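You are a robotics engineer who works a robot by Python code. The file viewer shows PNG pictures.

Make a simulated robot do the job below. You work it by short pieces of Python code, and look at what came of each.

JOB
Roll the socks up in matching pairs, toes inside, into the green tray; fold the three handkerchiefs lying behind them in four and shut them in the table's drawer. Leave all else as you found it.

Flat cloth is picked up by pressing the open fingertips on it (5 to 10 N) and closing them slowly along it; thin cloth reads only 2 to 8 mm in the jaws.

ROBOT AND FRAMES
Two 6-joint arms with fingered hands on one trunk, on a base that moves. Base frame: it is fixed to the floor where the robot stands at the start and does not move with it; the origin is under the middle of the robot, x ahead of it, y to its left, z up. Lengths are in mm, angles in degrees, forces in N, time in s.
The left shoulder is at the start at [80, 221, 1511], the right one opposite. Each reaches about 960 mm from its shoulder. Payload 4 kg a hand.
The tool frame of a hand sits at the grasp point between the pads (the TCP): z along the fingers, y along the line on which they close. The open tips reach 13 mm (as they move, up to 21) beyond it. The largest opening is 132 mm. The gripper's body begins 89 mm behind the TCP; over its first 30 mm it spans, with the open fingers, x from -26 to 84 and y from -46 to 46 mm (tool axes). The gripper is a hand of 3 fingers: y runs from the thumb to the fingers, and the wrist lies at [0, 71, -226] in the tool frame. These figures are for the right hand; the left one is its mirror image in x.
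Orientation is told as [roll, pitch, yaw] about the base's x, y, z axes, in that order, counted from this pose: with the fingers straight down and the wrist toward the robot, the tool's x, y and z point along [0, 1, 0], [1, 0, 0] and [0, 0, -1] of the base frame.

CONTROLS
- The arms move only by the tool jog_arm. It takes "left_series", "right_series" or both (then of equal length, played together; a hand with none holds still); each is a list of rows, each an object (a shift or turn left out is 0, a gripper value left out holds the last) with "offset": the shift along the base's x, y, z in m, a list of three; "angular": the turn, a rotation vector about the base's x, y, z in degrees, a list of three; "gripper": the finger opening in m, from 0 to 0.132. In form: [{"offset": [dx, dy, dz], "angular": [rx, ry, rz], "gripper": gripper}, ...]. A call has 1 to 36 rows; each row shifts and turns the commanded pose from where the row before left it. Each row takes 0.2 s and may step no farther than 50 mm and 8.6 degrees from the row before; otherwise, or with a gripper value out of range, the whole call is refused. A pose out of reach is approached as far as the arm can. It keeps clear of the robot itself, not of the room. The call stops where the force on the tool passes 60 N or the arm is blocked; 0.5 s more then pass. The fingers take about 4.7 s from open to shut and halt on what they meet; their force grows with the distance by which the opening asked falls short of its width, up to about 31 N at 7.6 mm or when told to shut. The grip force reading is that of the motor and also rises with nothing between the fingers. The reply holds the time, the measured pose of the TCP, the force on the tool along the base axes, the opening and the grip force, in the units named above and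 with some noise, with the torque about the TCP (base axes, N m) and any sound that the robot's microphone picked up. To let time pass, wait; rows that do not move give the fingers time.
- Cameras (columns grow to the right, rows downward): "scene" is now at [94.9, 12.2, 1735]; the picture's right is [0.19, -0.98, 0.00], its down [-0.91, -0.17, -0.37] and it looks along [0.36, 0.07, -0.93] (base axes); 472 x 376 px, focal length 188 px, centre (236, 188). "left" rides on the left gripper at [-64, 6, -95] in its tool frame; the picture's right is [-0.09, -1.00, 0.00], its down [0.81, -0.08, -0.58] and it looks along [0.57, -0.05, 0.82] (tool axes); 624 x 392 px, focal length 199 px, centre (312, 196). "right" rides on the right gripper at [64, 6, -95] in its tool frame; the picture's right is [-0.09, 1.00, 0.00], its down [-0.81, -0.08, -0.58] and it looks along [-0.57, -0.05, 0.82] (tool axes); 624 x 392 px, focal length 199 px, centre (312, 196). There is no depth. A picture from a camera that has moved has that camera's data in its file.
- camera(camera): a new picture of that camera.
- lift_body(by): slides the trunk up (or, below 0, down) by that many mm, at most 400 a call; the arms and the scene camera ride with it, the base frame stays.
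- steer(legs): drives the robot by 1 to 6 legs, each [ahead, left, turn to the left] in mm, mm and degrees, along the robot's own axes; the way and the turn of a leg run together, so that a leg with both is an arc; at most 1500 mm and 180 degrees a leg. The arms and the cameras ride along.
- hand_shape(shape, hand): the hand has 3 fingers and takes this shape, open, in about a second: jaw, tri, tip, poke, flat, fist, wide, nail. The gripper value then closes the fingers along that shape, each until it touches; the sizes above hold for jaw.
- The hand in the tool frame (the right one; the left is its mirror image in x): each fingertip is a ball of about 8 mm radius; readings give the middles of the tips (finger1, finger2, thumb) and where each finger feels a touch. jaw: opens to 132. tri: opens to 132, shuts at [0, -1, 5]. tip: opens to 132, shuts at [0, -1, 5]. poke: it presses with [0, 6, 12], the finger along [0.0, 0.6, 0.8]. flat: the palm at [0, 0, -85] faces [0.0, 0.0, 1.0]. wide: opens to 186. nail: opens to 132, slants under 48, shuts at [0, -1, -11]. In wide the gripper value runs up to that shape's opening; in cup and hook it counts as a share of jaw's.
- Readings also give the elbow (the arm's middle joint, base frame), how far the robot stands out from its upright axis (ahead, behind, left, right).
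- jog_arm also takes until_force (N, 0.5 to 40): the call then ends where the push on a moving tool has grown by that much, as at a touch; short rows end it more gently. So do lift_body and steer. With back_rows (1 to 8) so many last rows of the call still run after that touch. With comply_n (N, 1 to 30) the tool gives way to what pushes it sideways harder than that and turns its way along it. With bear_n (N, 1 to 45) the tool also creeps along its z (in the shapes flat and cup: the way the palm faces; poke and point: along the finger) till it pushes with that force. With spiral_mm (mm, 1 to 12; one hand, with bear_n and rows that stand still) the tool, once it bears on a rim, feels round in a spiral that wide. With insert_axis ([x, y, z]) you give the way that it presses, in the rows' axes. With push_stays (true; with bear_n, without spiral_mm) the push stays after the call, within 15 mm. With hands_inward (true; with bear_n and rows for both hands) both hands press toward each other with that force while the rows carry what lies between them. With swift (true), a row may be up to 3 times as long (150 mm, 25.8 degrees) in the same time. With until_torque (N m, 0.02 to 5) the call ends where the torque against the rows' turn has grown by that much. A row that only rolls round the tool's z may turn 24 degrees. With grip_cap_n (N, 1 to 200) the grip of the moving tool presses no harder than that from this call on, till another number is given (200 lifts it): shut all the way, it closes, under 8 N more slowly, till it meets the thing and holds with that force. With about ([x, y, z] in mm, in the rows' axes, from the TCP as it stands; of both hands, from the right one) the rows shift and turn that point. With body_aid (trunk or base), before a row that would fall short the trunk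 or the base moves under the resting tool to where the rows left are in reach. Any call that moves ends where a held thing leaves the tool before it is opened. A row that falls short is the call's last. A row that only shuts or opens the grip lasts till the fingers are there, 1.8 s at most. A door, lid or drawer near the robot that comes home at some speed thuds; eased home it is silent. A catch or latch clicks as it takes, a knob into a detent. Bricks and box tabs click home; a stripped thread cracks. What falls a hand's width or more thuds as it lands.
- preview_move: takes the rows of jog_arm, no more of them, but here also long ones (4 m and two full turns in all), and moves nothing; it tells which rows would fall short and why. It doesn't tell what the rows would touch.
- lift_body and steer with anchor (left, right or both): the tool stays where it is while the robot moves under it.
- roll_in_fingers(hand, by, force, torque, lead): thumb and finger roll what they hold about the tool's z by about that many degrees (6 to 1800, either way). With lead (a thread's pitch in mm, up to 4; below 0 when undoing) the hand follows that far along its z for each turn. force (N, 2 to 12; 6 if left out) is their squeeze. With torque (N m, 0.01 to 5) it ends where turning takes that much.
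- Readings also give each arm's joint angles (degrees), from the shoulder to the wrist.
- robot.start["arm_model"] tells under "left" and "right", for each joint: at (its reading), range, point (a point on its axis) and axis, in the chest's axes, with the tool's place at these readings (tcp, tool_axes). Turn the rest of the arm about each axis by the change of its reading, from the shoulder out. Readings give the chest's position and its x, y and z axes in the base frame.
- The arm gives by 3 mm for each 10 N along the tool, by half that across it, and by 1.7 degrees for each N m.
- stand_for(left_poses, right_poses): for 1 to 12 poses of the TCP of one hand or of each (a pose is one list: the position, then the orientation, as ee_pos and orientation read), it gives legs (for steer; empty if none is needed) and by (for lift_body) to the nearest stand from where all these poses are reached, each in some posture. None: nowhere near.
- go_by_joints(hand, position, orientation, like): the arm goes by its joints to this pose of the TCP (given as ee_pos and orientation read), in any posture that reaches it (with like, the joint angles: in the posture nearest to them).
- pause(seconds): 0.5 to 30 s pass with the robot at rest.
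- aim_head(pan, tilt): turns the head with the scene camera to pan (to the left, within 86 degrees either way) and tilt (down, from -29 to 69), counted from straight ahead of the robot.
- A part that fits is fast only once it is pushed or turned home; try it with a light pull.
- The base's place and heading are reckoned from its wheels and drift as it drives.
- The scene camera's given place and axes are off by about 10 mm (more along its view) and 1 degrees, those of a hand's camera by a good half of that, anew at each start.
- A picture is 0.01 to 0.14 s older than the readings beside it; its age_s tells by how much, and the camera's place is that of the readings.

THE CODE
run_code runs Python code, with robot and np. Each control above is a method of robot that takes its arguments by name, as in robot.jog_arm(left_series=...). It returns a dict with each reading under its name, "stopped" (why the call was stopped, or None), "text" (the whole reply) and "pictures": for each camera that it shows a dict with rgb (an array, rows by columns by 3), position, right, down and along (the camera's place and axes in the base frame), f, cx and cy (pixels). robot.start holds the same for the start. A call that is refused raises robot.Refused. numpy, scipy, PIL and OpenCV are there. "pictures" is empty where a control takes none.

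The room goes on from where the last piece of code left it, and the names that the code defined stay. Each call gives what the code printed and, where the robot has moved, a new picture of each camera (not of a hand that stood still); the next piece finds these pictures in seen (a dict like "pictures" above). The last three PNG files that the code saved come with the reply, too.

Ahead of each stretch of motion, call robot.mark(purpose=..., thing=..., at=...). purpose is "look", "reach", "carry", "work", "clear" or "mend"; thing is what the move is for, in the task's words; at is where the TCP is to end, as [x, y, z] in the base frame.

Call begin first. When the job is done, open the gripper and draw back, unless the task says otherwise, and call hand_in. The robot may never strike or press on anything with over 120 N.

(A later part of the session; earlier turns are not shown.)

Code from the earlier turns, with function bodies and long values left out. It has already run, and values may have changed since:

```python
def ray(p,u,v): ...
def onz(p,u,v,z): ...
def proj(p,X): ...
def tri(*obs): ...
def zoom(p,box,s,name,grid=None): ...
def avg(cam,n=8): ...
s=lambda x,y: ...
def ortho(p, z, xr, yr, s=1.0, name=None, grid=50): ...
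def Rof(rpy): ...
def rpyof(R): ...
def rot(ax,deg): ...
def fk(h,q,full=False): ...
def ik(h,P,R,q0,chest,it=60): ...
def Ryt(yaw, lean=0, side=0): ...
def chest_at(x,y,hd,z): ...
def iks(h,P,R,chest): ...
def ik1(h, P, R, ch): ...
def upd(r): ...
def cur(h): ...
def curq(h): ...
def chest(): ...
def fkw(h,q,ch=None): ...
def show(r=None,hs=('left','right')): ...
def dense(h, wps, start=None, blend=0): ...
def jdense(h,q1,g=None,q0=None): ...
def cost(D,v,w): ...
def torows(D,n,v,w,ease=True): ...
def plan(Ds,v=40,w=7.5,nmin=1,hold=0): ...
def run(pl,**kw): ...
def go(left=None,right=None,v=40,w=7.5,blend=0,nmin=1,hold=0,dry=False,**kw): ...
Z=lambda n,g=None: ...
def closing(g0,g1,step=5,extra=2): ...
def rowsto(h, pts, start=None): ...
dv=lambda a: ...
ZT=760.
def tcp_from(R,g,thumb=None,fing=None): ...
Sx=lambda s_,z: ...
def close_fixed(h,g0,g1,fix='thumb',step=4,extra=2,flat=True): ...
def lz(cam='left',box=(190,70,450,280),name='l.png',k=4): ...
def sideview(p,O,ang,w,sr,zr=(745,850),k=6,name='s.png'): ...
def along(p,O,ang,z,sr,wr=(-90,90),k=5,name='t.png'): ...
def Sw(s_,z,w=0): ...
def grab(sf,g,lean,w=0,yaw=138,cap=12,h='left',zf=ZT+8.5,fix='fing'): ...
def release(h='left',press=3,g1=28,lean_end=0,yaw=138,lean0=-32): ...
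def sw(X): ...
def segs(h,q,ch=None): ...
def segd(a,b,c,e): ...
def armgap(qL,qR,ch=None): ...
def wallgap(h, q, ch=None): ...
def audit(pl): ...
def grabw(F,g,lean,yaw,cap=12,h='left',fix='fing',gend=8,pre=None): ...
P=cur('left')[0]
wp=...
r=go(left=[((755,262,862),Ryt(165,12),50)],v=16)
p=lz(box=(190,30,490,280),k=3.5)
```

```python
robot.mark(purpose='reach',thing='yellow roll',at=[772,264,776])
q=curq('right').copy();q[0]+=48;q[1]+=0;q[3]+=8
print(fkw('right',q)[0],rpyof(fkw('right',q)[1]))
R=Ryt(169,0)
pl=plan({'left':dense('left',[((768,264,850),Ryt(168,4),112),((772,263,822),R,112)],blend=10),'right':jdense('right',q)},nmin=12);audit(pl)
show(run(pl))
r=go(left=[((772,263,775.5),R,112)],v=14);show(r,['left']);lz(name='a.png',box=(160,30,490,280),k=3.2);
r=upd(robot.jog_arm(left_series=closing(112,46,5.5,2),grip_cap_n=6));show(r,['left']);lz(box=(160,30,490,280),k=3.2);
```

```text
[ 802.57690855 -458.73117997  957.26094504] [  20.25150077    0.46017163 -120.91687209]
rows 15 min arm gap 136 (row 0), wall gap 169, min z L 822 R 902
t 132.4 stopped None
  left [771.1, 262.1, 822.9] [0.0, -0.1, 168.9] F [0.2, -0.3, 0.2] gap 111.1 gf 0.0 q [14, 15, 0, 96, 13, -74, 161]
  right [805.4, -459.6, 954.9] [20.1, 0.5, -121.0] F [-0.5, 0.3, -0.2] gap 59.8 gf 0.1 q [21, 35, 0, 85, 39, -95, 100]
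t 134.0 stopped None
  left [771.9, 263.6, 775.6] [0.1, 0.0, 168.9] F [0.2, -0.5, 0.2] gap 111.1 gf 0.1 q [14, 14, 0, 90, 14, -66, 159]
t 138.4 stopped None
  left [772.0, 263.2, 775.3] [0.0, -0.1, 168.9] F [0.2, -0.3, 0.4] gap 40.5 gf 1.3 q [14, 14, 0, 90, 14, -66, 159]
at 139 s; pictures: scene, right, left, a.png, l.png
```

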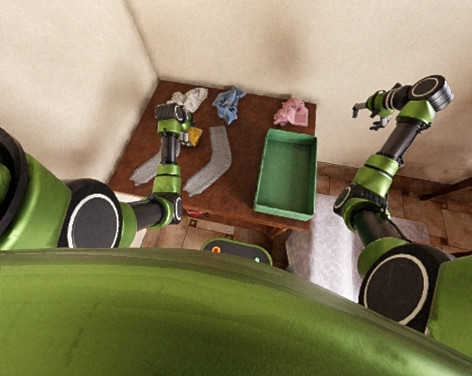

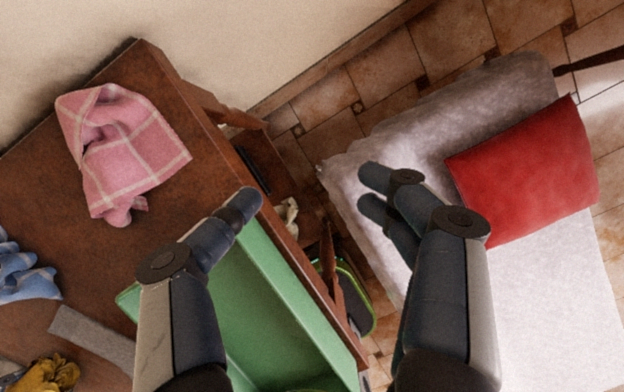

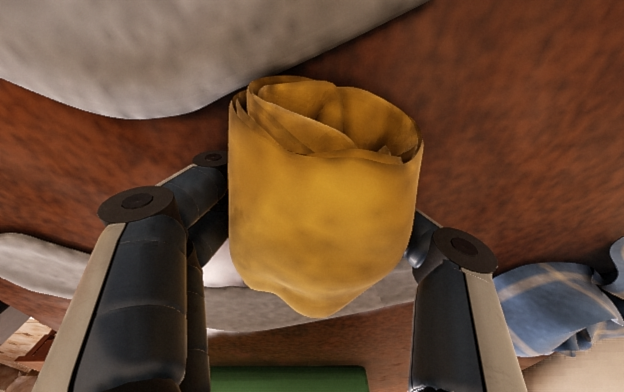

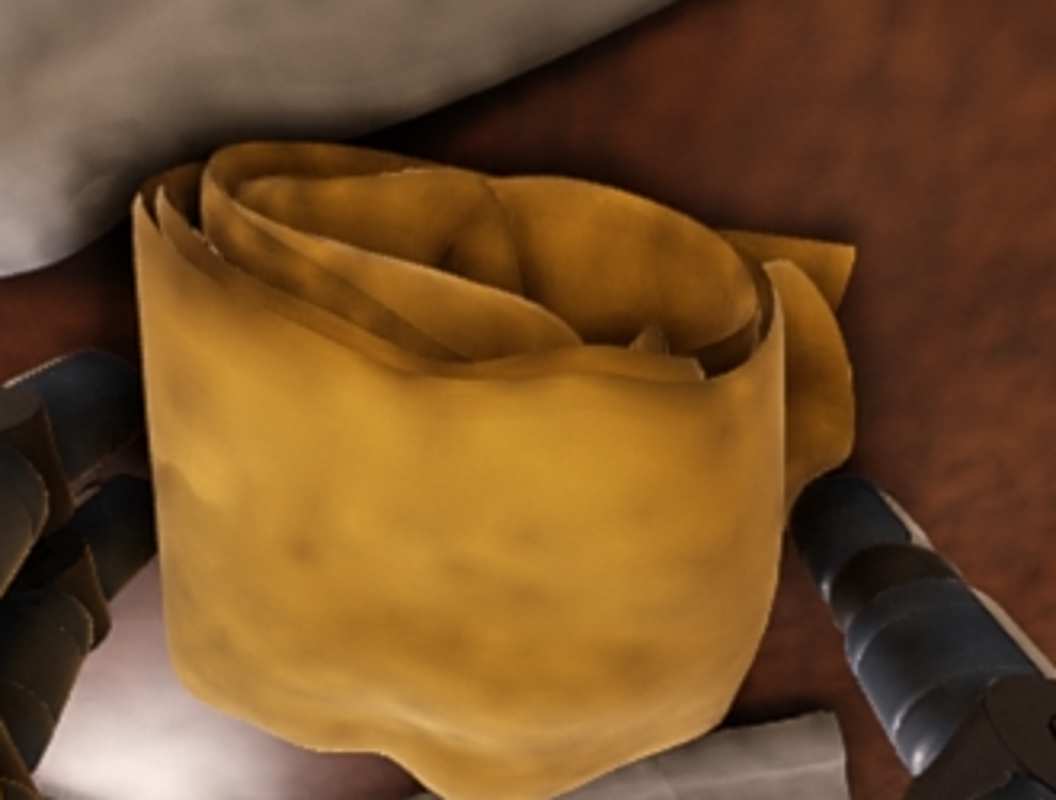

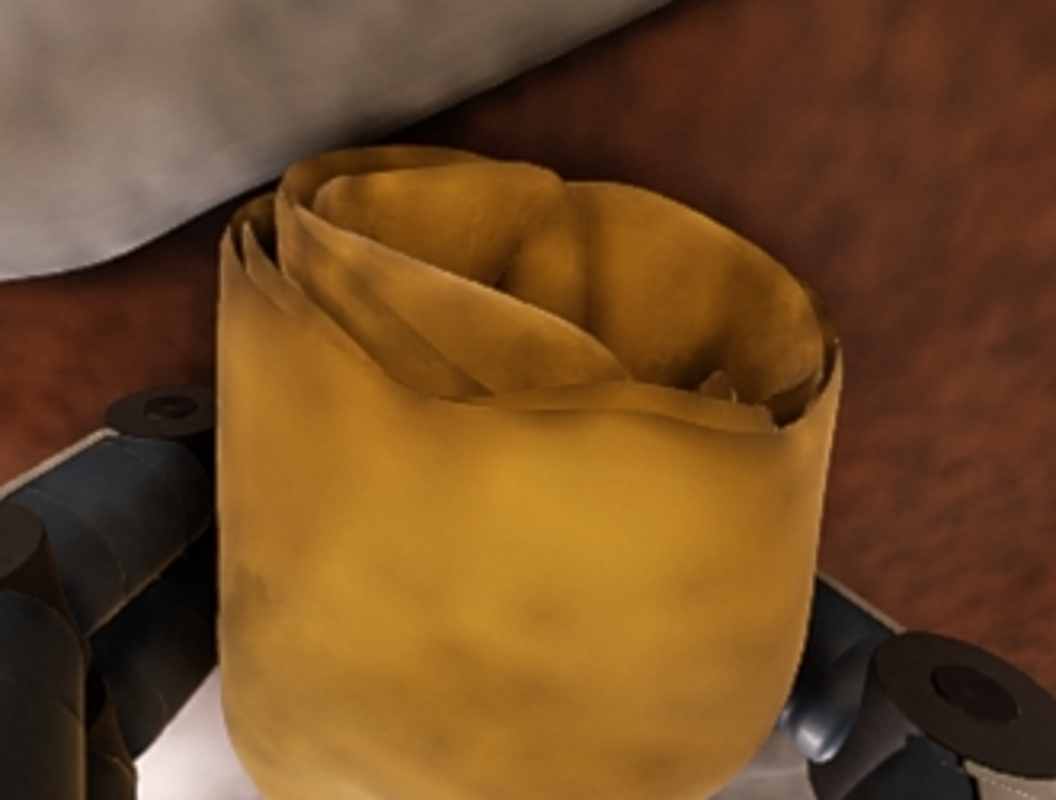

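```python
robot.mark(purpose='carry',thing='yellow roll',at=[680,-188,790])
wp=[((770,258,860),Ryt(165)),((750,180,945),Ryt(148)),((685,-170,945),Ryt(92)),((680,-188,905),Ryt(88))]
pl=plan({'left':dense('left',wp,blend=70)},v=36);audit(pl);print(ik1('left',(680,-188,785),Ryt(88),chest()))
t=robot.preview_move(**pl)['text'];print(t[:200])
if 'every row' in t: show(run(pl))
S=avg('scene',5);zoom(S,(220,100,340,240),7,'s.png');lz('right',(0,150,400,392),'r.png',3);
```

```text
rows 18 min arm gap 172 (row 17), wall gap 199, min z L 792 R 955
(array([-30.523377  ,  27.43956197,   0.        ,  71.35599923,
        33.28458921, -76.17203745, 122.45473682]), np.True_, np.float64(38.82796254692924))
every row is in reach
left fingertips at the last pose, as now bent (base frame): [[693.0, -159.0, 900.0], [669.0, -160.0, 900.0], [679.0, -214.0, 901.0]]
t 143.7 stopped None
  left [680.2, -188.5, 904.7] [0.2, 0.3, 88.2] F [0.1, -0.1, -0.3] gap 38.5 gf 0.7 q [-30, 31, 0, 86, 32, -91, 133]
  right [805.1, -460.0, 954.6] [20.1, 0.5, -121.0] F [-0.5, 0.5, -0.3] gap 59.8 gf 0.0 q [21, 35, 0, 85, 39, -95, 100]
at 144 s; pictures: scene, left, s.png, r.png
```

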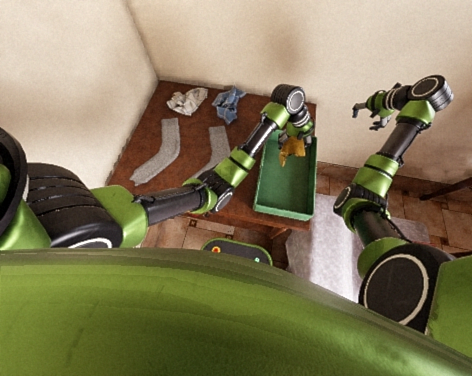

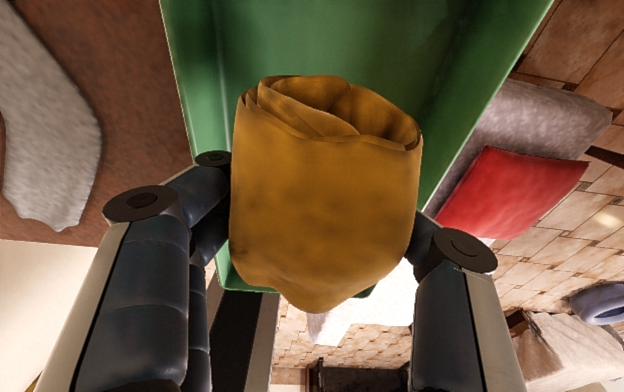

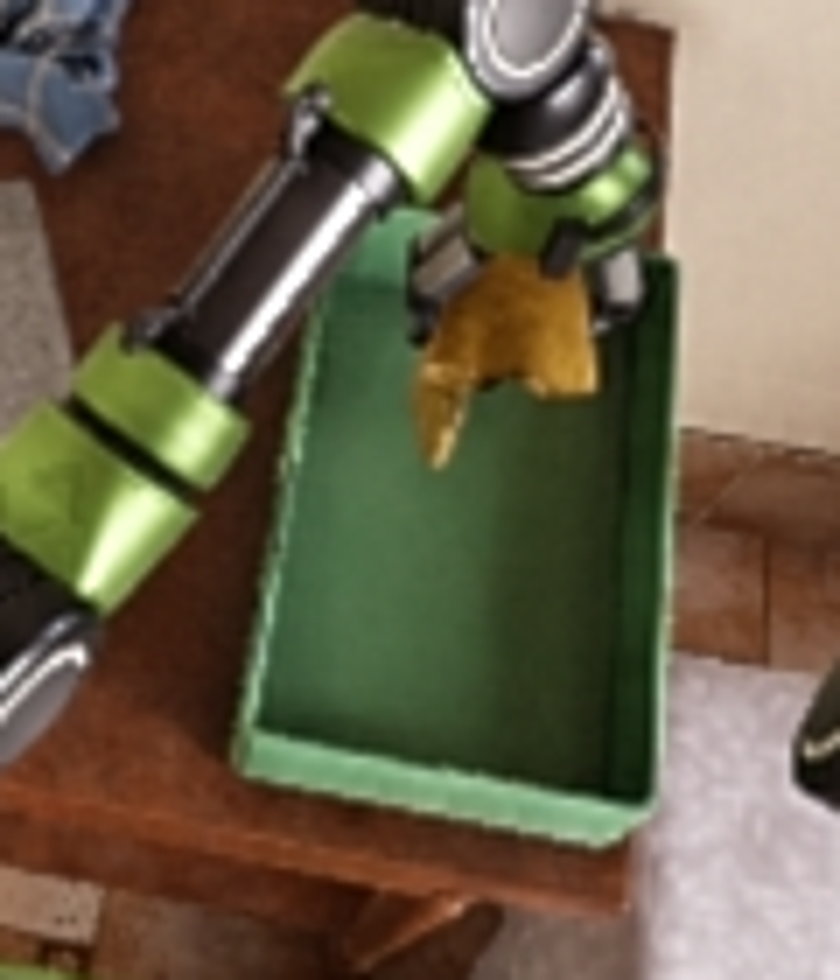

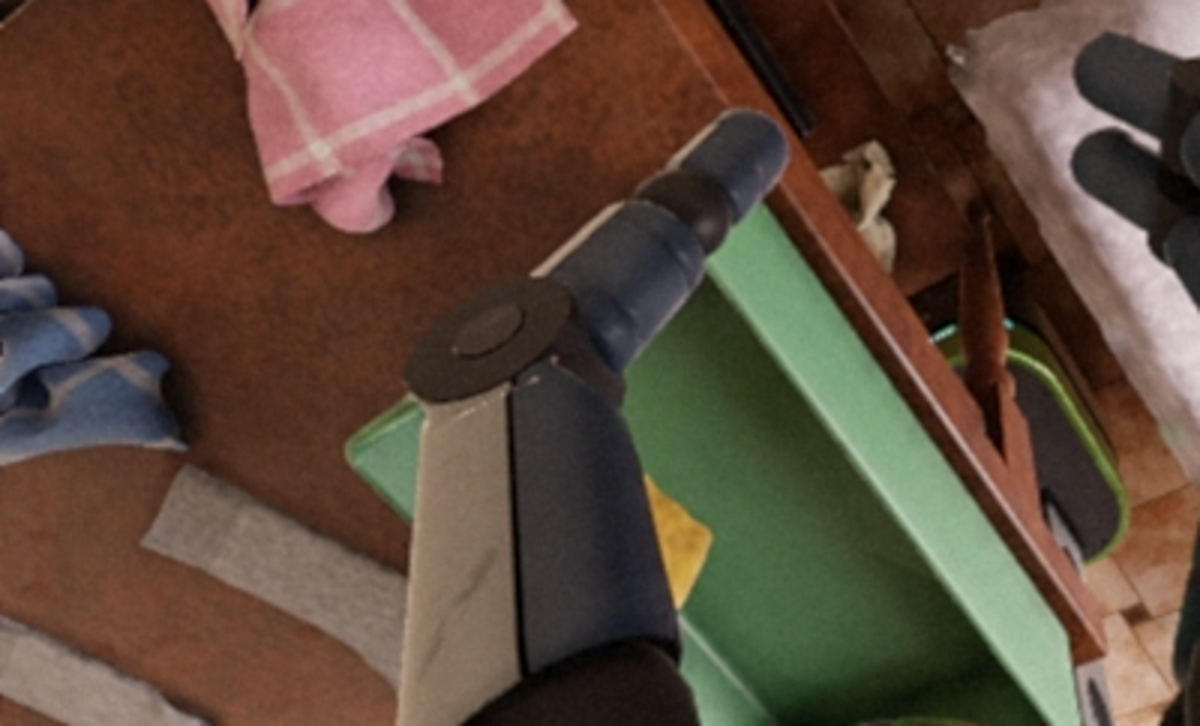

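```python
p=avg('left',3);pr_=avg('right',3)
print(tri((pr_,346/3,150+452/3),(S,220+352/7,100+208/7)))
print(tri((p,219,289),(S,220+240/7,100+735/7)),tri((p,372,293),(S,220+657/7,100+800/7)))
for z in(840,855): print(z,[onz(p,*uv,z).round() for uv in[(160,0),(190,150),(218,285),(555,0),(470,130),(372,292)]])
print('flap tip',tri((pr_,680/3,150+608/3),(S,220+437/7,100+470/7)))
print('flap tip',tri((pr_,712/3,150+537/3),(S,220+437/7,100+470/7)))
```

```text
(array([ 814.92832565, -107.65662574,  831.71474736]), [3.919713258468844, 3.919713258468897])
(array([445.13436155, -57.68862448, 832.08634134]), [2.4281637669983445, 2.428163766998347]) (array([ 434.05028555, -294.37234277,  823.11776923]), [7.443639362354545, 7.443639362354626])
840 [array([765., -95., 840.]), array([673., -86., 840.]), array([469., -67., 840.]), array([ 780., -323.,  840.]), array([ 704., -313.,  840.]), array([ 463., -291.,  840.])]
855 [array([ 763., -103.,  855.]), array([680., -95., 855.]), array([495., -78., 855.]), array([ 776., -310.,  855.]), array([ 708., -300.,  855.]), array([ 489., -281.,  855.])]
flap tip (array([ 635.55731673, -163.57343474,  817.25903477]), [6.653682439813231, 6.6536824398131476])
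flap tip (array([ 647.19234638, -173.51911941,  787.21957964]), [1.0280390333713203, 1.0280390333714169])
at 144 s; pictures: none, as the robot has not moved
```

```python
R=Ryt(86)
wp=[((682,-245,895),R),((682,-256,872),R),((682,-238,842),R),((682,-205,812),R),((682,-178,792),R),((682,-172,786),R)]
r=go(left=wp,v=16,blend=16);show(r,['left'])
S=avg('scene',5);zoom(S,(240,110,330,200),10,'s.png');lz(box=(160,30,490,330),k=3.2);
```

```text
t 147.4 stopped None
  left [681.9, -171.6, 786.8] [0.0, -0.2, 86.0] F [0.0, -0.5, 0.0] gap 38.5 gf 0.6 q [-29, 26, 0, 74, 34, -79, 120]
at 147 s; pictures: scene, left, s.png, l.png
```

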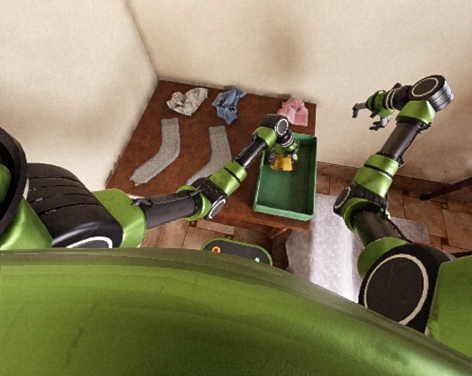

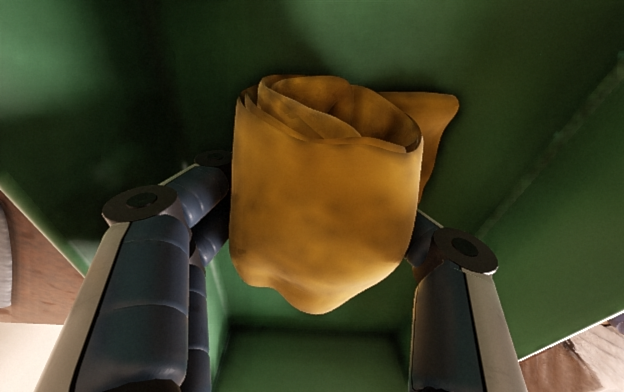

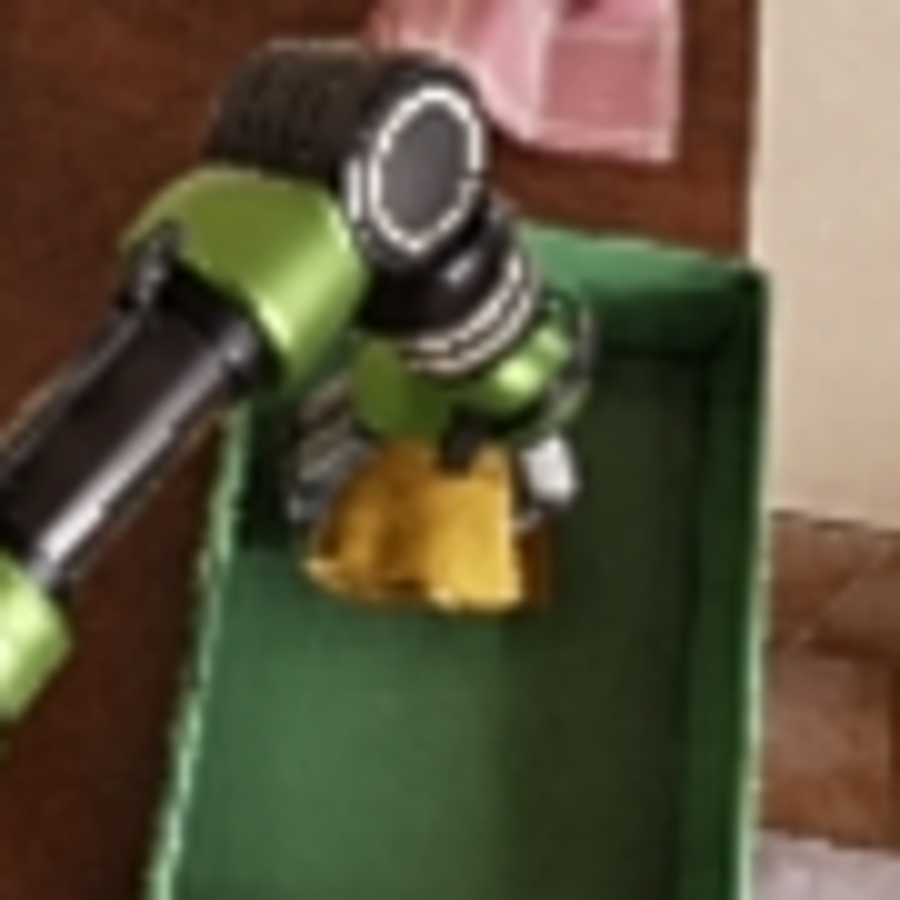

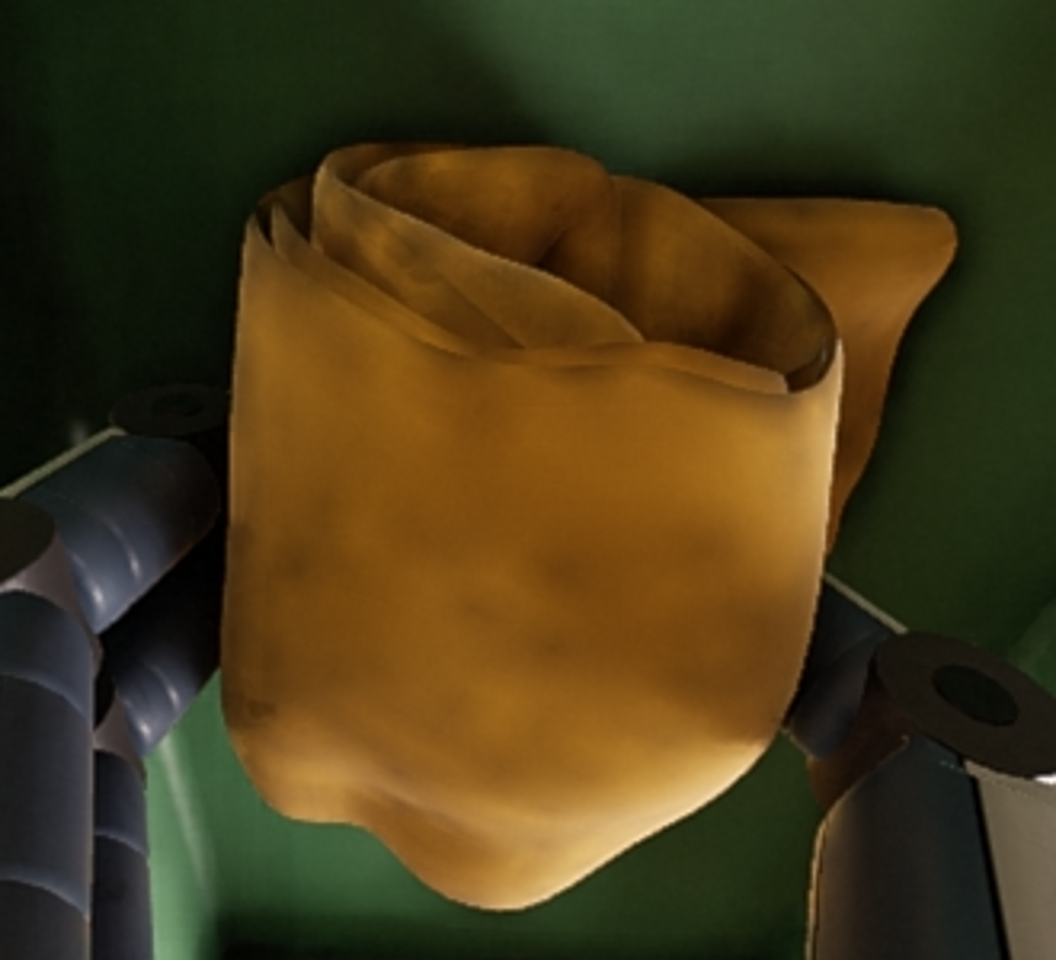

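```python
robot.mark(purpose='clear',thing='yellow roll',at=[682,-200,900])
gs=np.linspace(40,102,13)[1:]
pts=[((682-(g-40)*0.03,-172-(g-40)*0.42,785.5),None,g) for g in gs]
pts+=[pts[-1]]+[((680,-198,z),None,102) for z in (795,815,845,880,905)]
r=upd(robot.jog_arm(left_series=rowsto('left',pts),grip_cap_n=200));show(r,['left'])
S=avg('scene',5);zoom(S,(240,110,330,200),10,'s.png');p=lz(box=(200,30,450,260),k=4);ortho(p,785,(580,780),(-300,-100),4,'t.png',grid=20);
```

```text
t 151.6 stopped None
  left [679.5, -197.5, 904.5] [-0.1, -0.2, 86.0] F [0.5, -0.4, -0.2] gap 101.4 gf 0.1 q [-31, 32, 0, 84, 32, -92, 131]
at 152 s; pictures: scene, left, s.png, l.png, t.png
```

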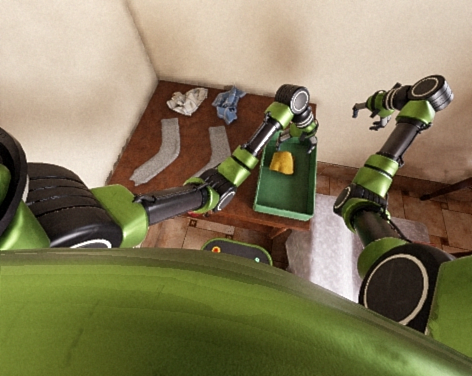

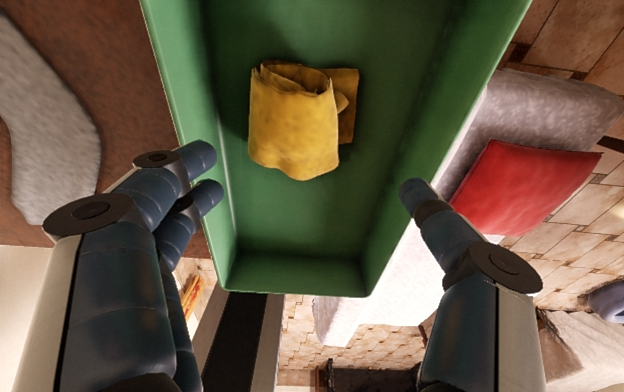

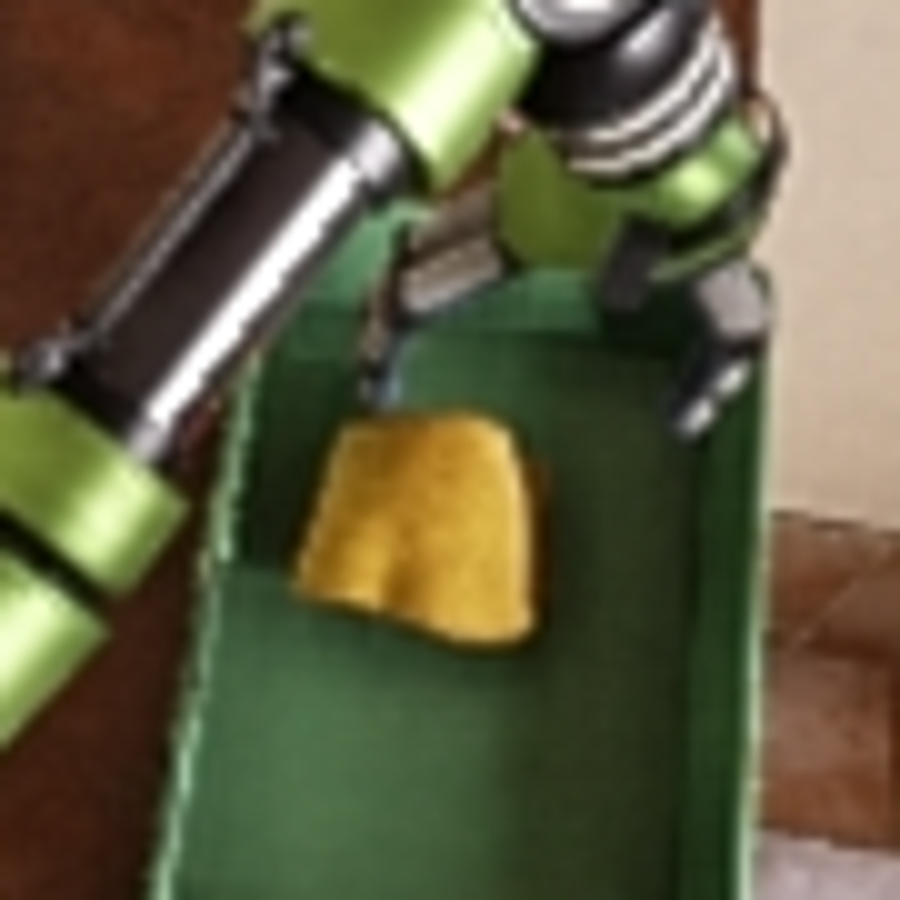

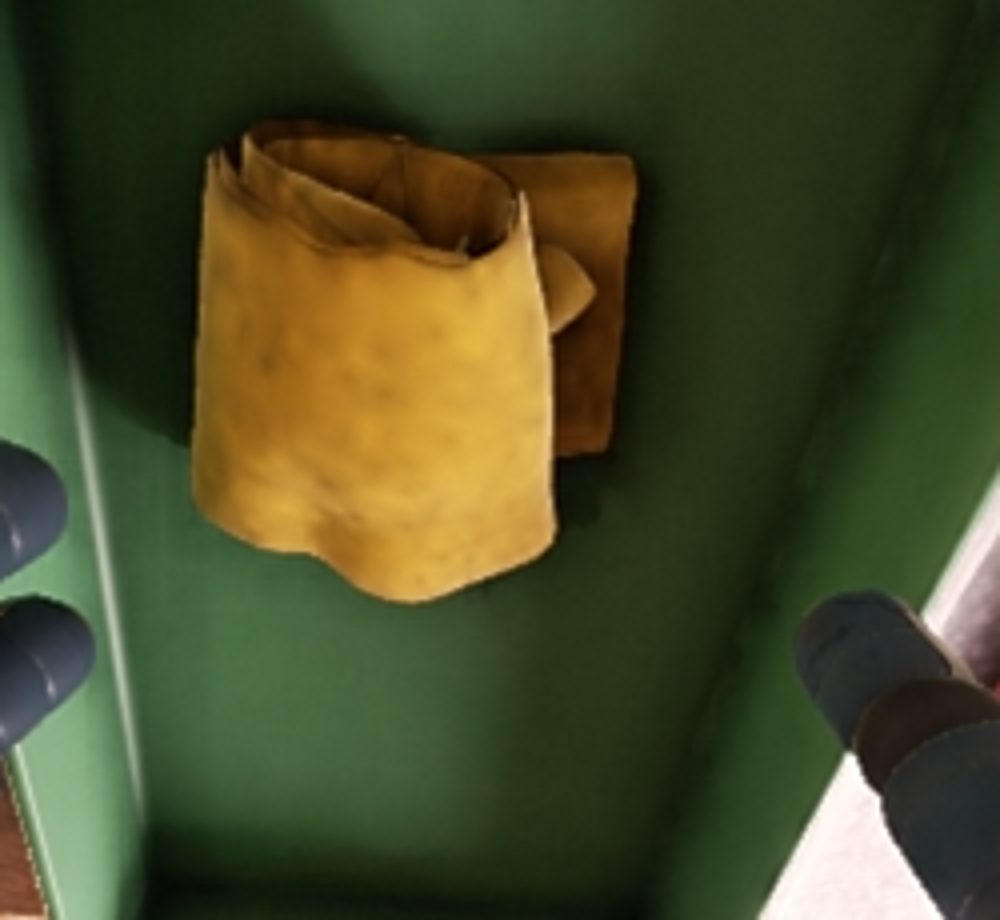

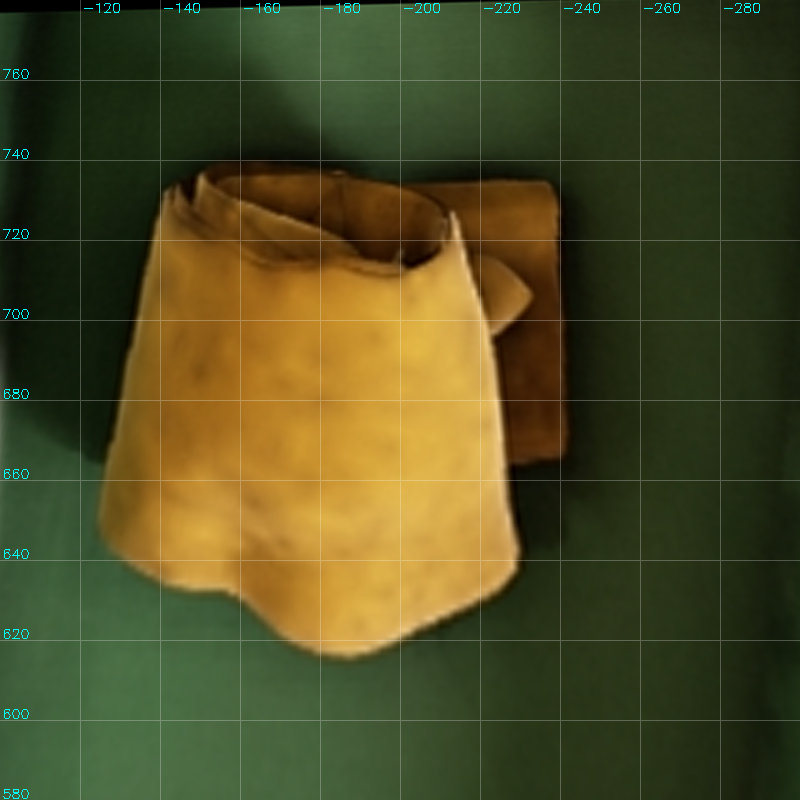

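```python
robot.mark(purpose='work',thing='yellow roll (onto its cuff)',at=[682,-222,802])
R=Ryt(86,0)
r=go(left=[((682,-165,850),R,46),((682,-158,791),R,46)],v=12,blend=20);show(r,['left'])
r=upd(robot.jog_arm(left_series=closing(46,12,5.5,0)+Z(2,0),grip_cap_n=9));show(r,['left']);lz(name='a.png',box=(190,30,490,280),k=3.5);
wp=[((682,-166,806),Ryt(86,-6)),((682,-190,814),Ryt(86,-16)),((682,-212,810),Ryt(86,-25)),((682,-222,801),Ryt(86,-28))]
r=go(left=wp,v=10,w=5,blend=10);show(r,['left']);lz(box=(190,30,490,280),k=3.5);
```

```text
t 154.7 stopped None
  left [682.1, -159.1, 793.6] [-0.1, 0.6, 85.9] F [0.5, -0.7, 5.0] gap 46.2 gf 0.0 q [-28, 25, 0, 77, 35, -81, 120]
t 157.5 stopped None
  left [681.9, -159.0, 792.9] [0.0, 0.4, 85.9] F [0.0, -1.3, 4.1] gap 20.2 gf 8.9 q [-28, 25, 0, 77, 35, -81, 120]
t 160.2 stopped None
  left [682.5, -221.2, 800.1] [0.0, -28.2, 86.1] F [-0.8, 1.3, 2.4] gap 17.6 gf 9.0 q [-42, 48, 0, 39, 9, -79, 132]
at 160 s; pictures: scene, left, a.png, l.png
```

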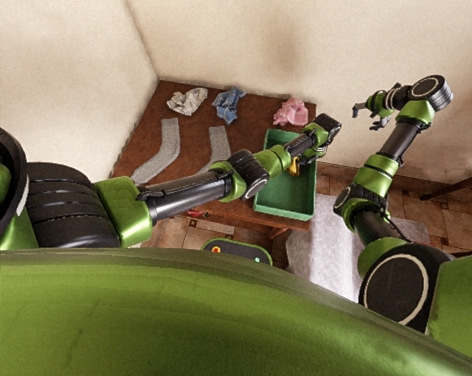

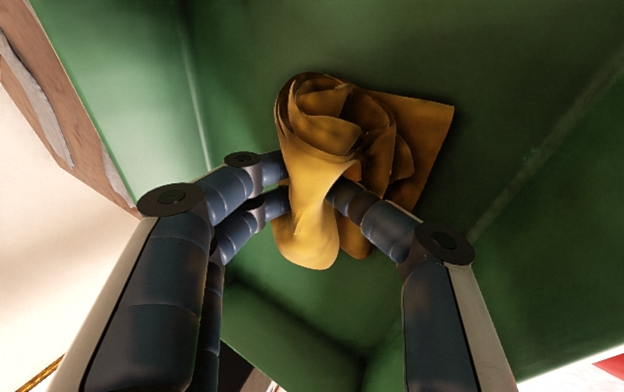

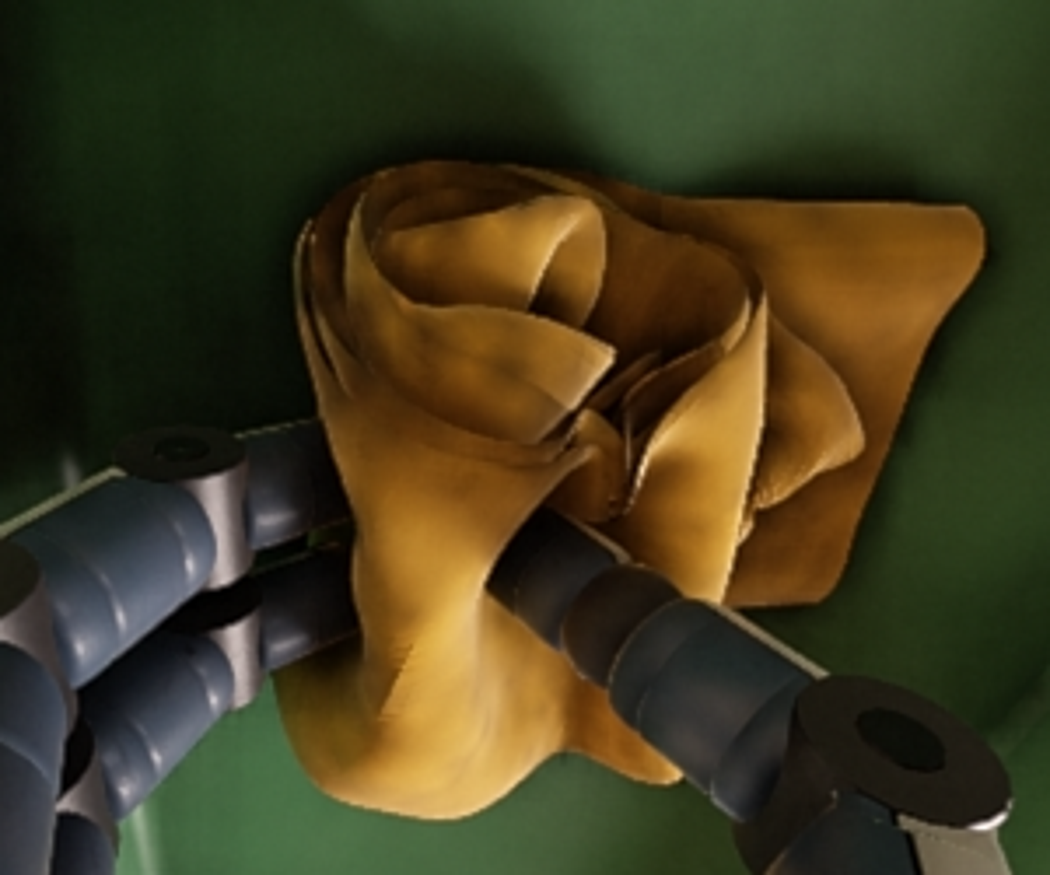

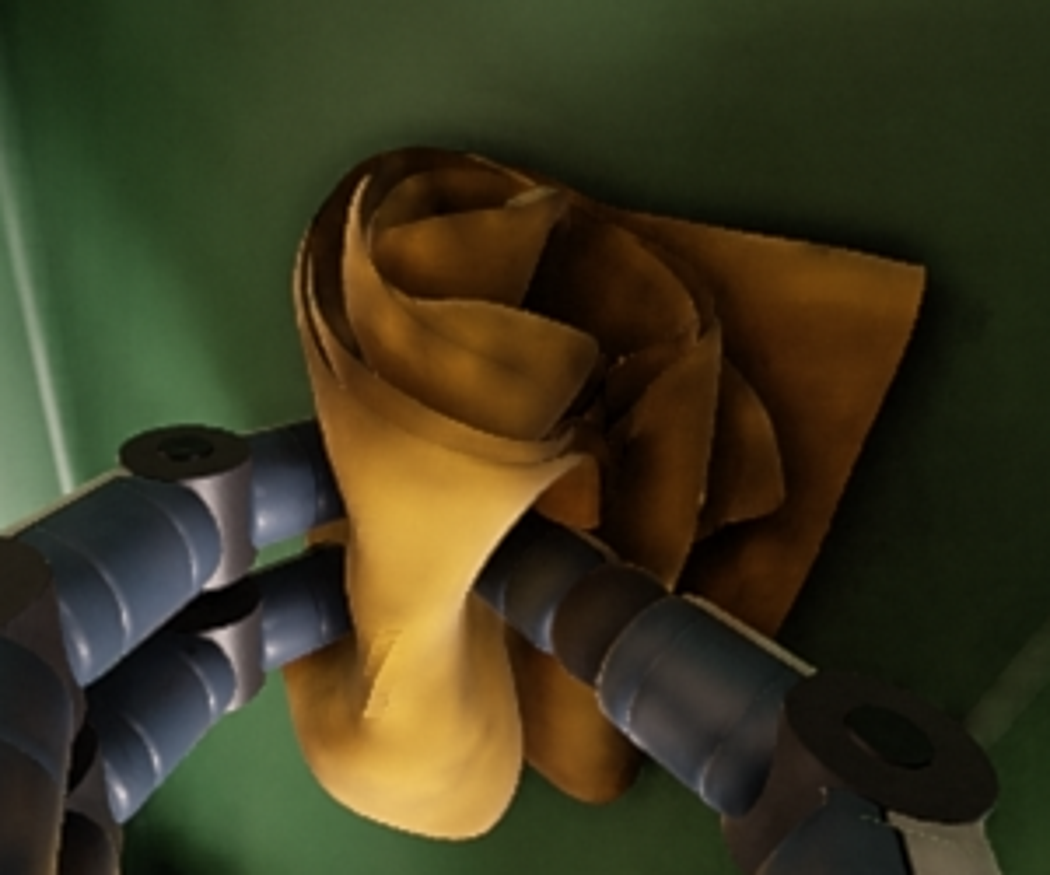

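```python
wp=[((682,-205,822),Ryt(86,-26)),((682,-186,834),Ryt(86,-28)),((682,-200,826),Ryt(86,-33)),((682,-216,806),Ryt(86,-35))]
r=go(left=wp,v=10,w=5,blend=8);show(r,['left']);lz(name='a.png',box=(190,30,490,280),k=3.5);
robot.mark(purpose='clear',thing='yellow roll',at=[680,-190,900])
release(press=2,lean0=-35,g1=42,yaw=86)
r=go(left=[((678,-205,900),Ryt(88,4),50)],v=25);show(r,['left'])
S=avg('scene',5);zoom(S,(240,110,330,200),10,'s.png');p=lz(box=(200,30,450,260),k=4);
```

```text
t 163.6 stopped None
  left [682.0, -216.6, 805.4] [-0.1, -35.0, 85.7] F [-1.1, 0.9, 0.6] gap 17.4 gf 8.8 q [-43, 54, 0, 27, 4, -78, 134]
t 167.7 stopped None
  left [677.7, -204.8, 900.7] [-0.2, 4.1, 88.1] F [0.3, -0.2, -0.3] gap 50.6 gf 0.0 q [-31, 30, 0, 86, 35, -88, 132]
at 168 s; pictures: scene, left, a.png, s.png, l.png
```

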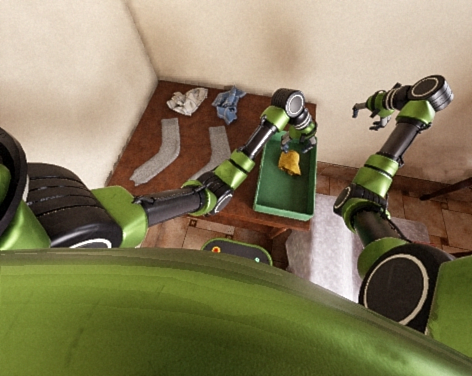

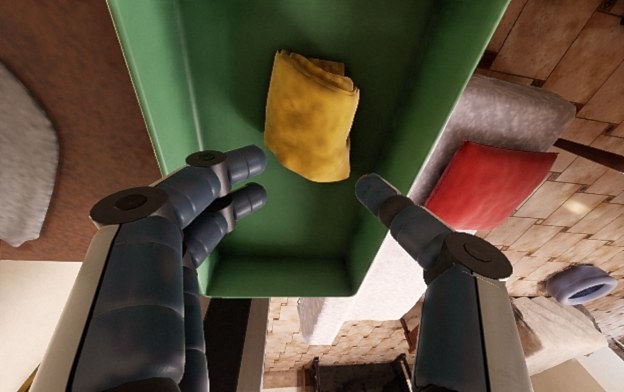

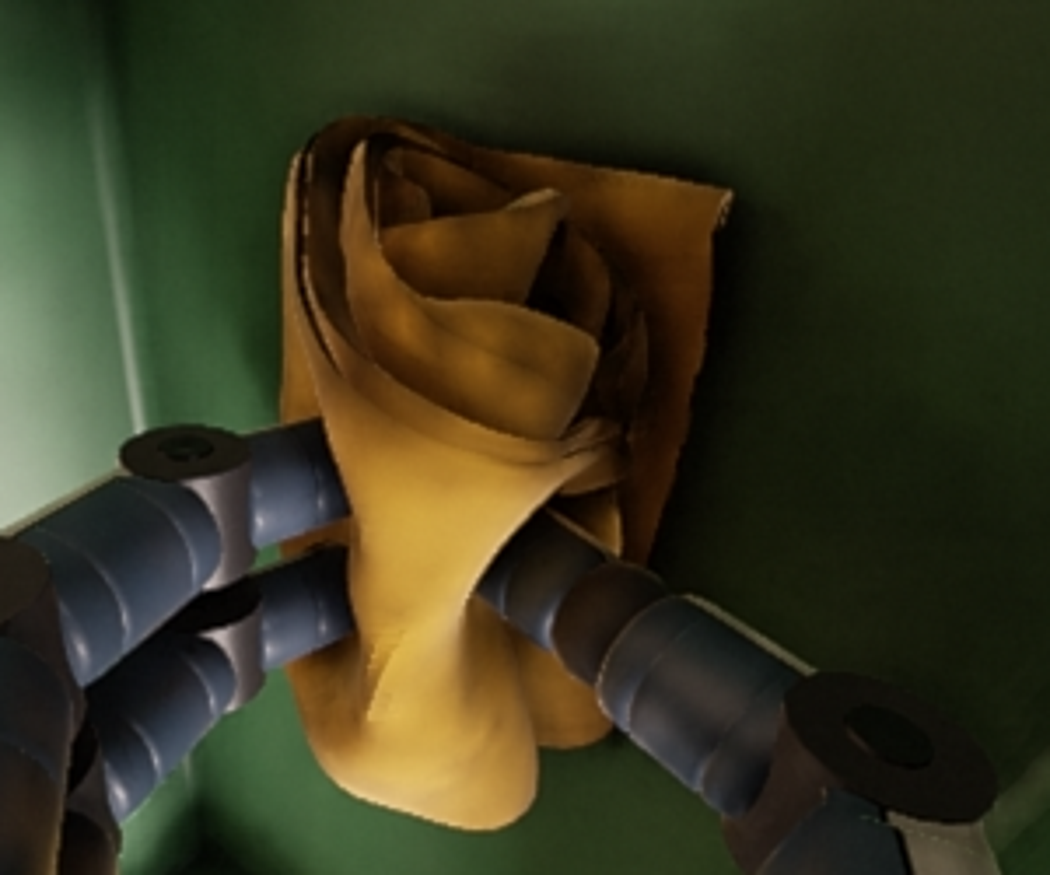

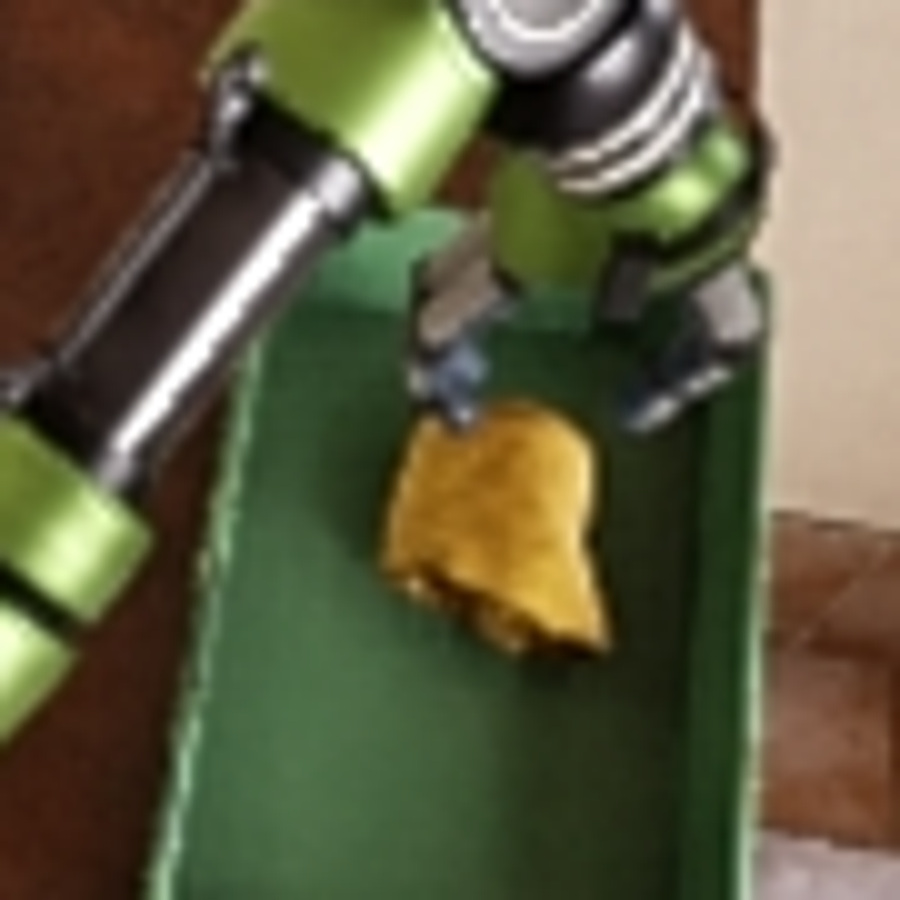

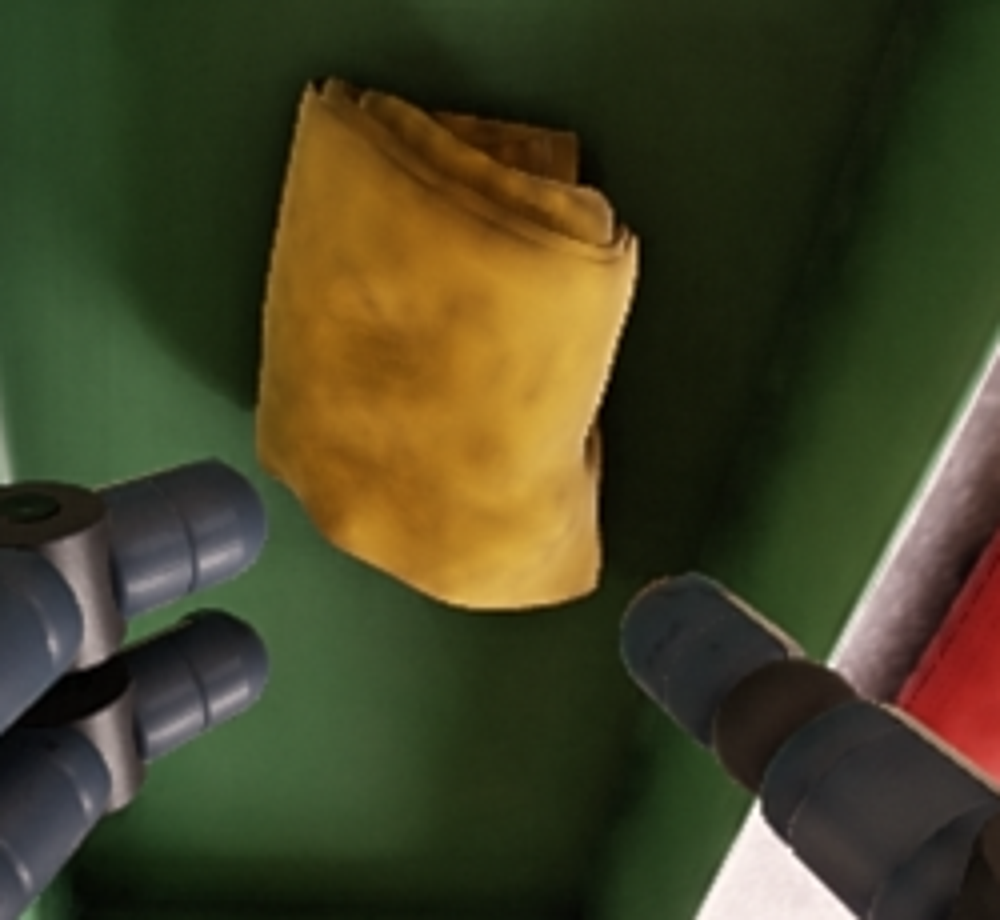

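```python
S=avg('scene',6);ortho(S,763,(400,1150),(-150,620),1.3,'s.png')
for bx,by,z in [(168,215,1311),(168,215,1270),(168,215,1240)]:
    c2=chest_at(bx,by,-5.5,z);print(bx,by,z)
    for sd in(-15,-22,-28):
        q,ok,m=ik1('right',(850,398,775),Ryt(-73,0,sd),c2);print('  R src',sd,ok,q.round())
    qR=ik1('right',(825,140,780),Ryt(-73,0,-5),c2);print('  R dst',qR[1],qR[0].round())
    for P,y in[((548,462,775),132),((548,462,900),135),((535,210,900),125),((525,208,778),130)]:
        qq,ok,m=ik1('left',P,Ryt(y),c2);print('  L',P,ok,qq.round(),round(wallgap('left',qq,c2)),round(armgap(qq,q if P[1]>300 else qR[0],c2)))
```

```text
168 215 1311
  R src -15 False [-35.  64.   0.   2.  46. -52.  73.]
  R src -22 False [-35.  60.   0.   7.  49. -48.  66.]
  R src -28 True [-35.  47.   0.  31.  44. -51.  72.]
  R dst True [-13.  39.   0.  51.  40. -92.  80.]
  L (548, 462, 775) True [ 26. -20.   0. 125.  37. -89. 116.] 25 168
  L (548, 462, 900) True [  26.  -12.    0.  142.   37. -106.  133.] 28 155
  L (535, 210, 900) True [-30.  -7.   0. 137.  13. -92. 165.] 123 87
  L (525, 208, 778) True [-33. -17.   0. 123.   8. -68. 168.] 89 132
168 215 1270
  R src -15 False [-35.  63.   0.   8.  44. -57.  77.]
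  R src -22 True [-35.  50.   0.  34.  41. -61.  81.]
  R src -28 True [-35.  44.   0.  44.  40. -59.  80.]
  R dst True [-13.  38.   0.  59.  41. -98.  84.]
  L (548, 462, 775) True [ 26. -18.   0. 131.  37. -95. 121.] 25 168
  L (548, 462, 900) True [  26.   -7.    0.  146.   40. -114.  139.] 28 156
  L (535, 210, 900) True [ -30.   -3.    0.  141.   13. -100.  167.] 128 85
  L (525, 208, 778) True [-33. -15.   0. 129.   8. -75. 169.] 95 115
168 215 1240
  R src -15 True [-35.  58.   0.  24.  40. -65.  85.]
  R src -22 True [-35.  48.   0.  42.  38. -66.  86.]
  R src -28 True [-35.  43.   0.  51.  38. -63.  84.]
  R dst True [ -13.   38.    0.   63.   41. -101.   87.]
  L (548, 462, 775) True [ 26. -17.   0. 135.  37. -99. 124.] 25 168
  L (548, 462, 900) False [  26.   -3.    0.  147.   42. -115.  144.] 25 152
  L (535, 210, 900) True [ -30.    2.    0.  143.   13. -106.  168.] 128 88
  L (525, 208, 778) True [-33. -13.   0. 133.   8. -80. 170.] 102 104
at 168 s; pictures: s.png
```

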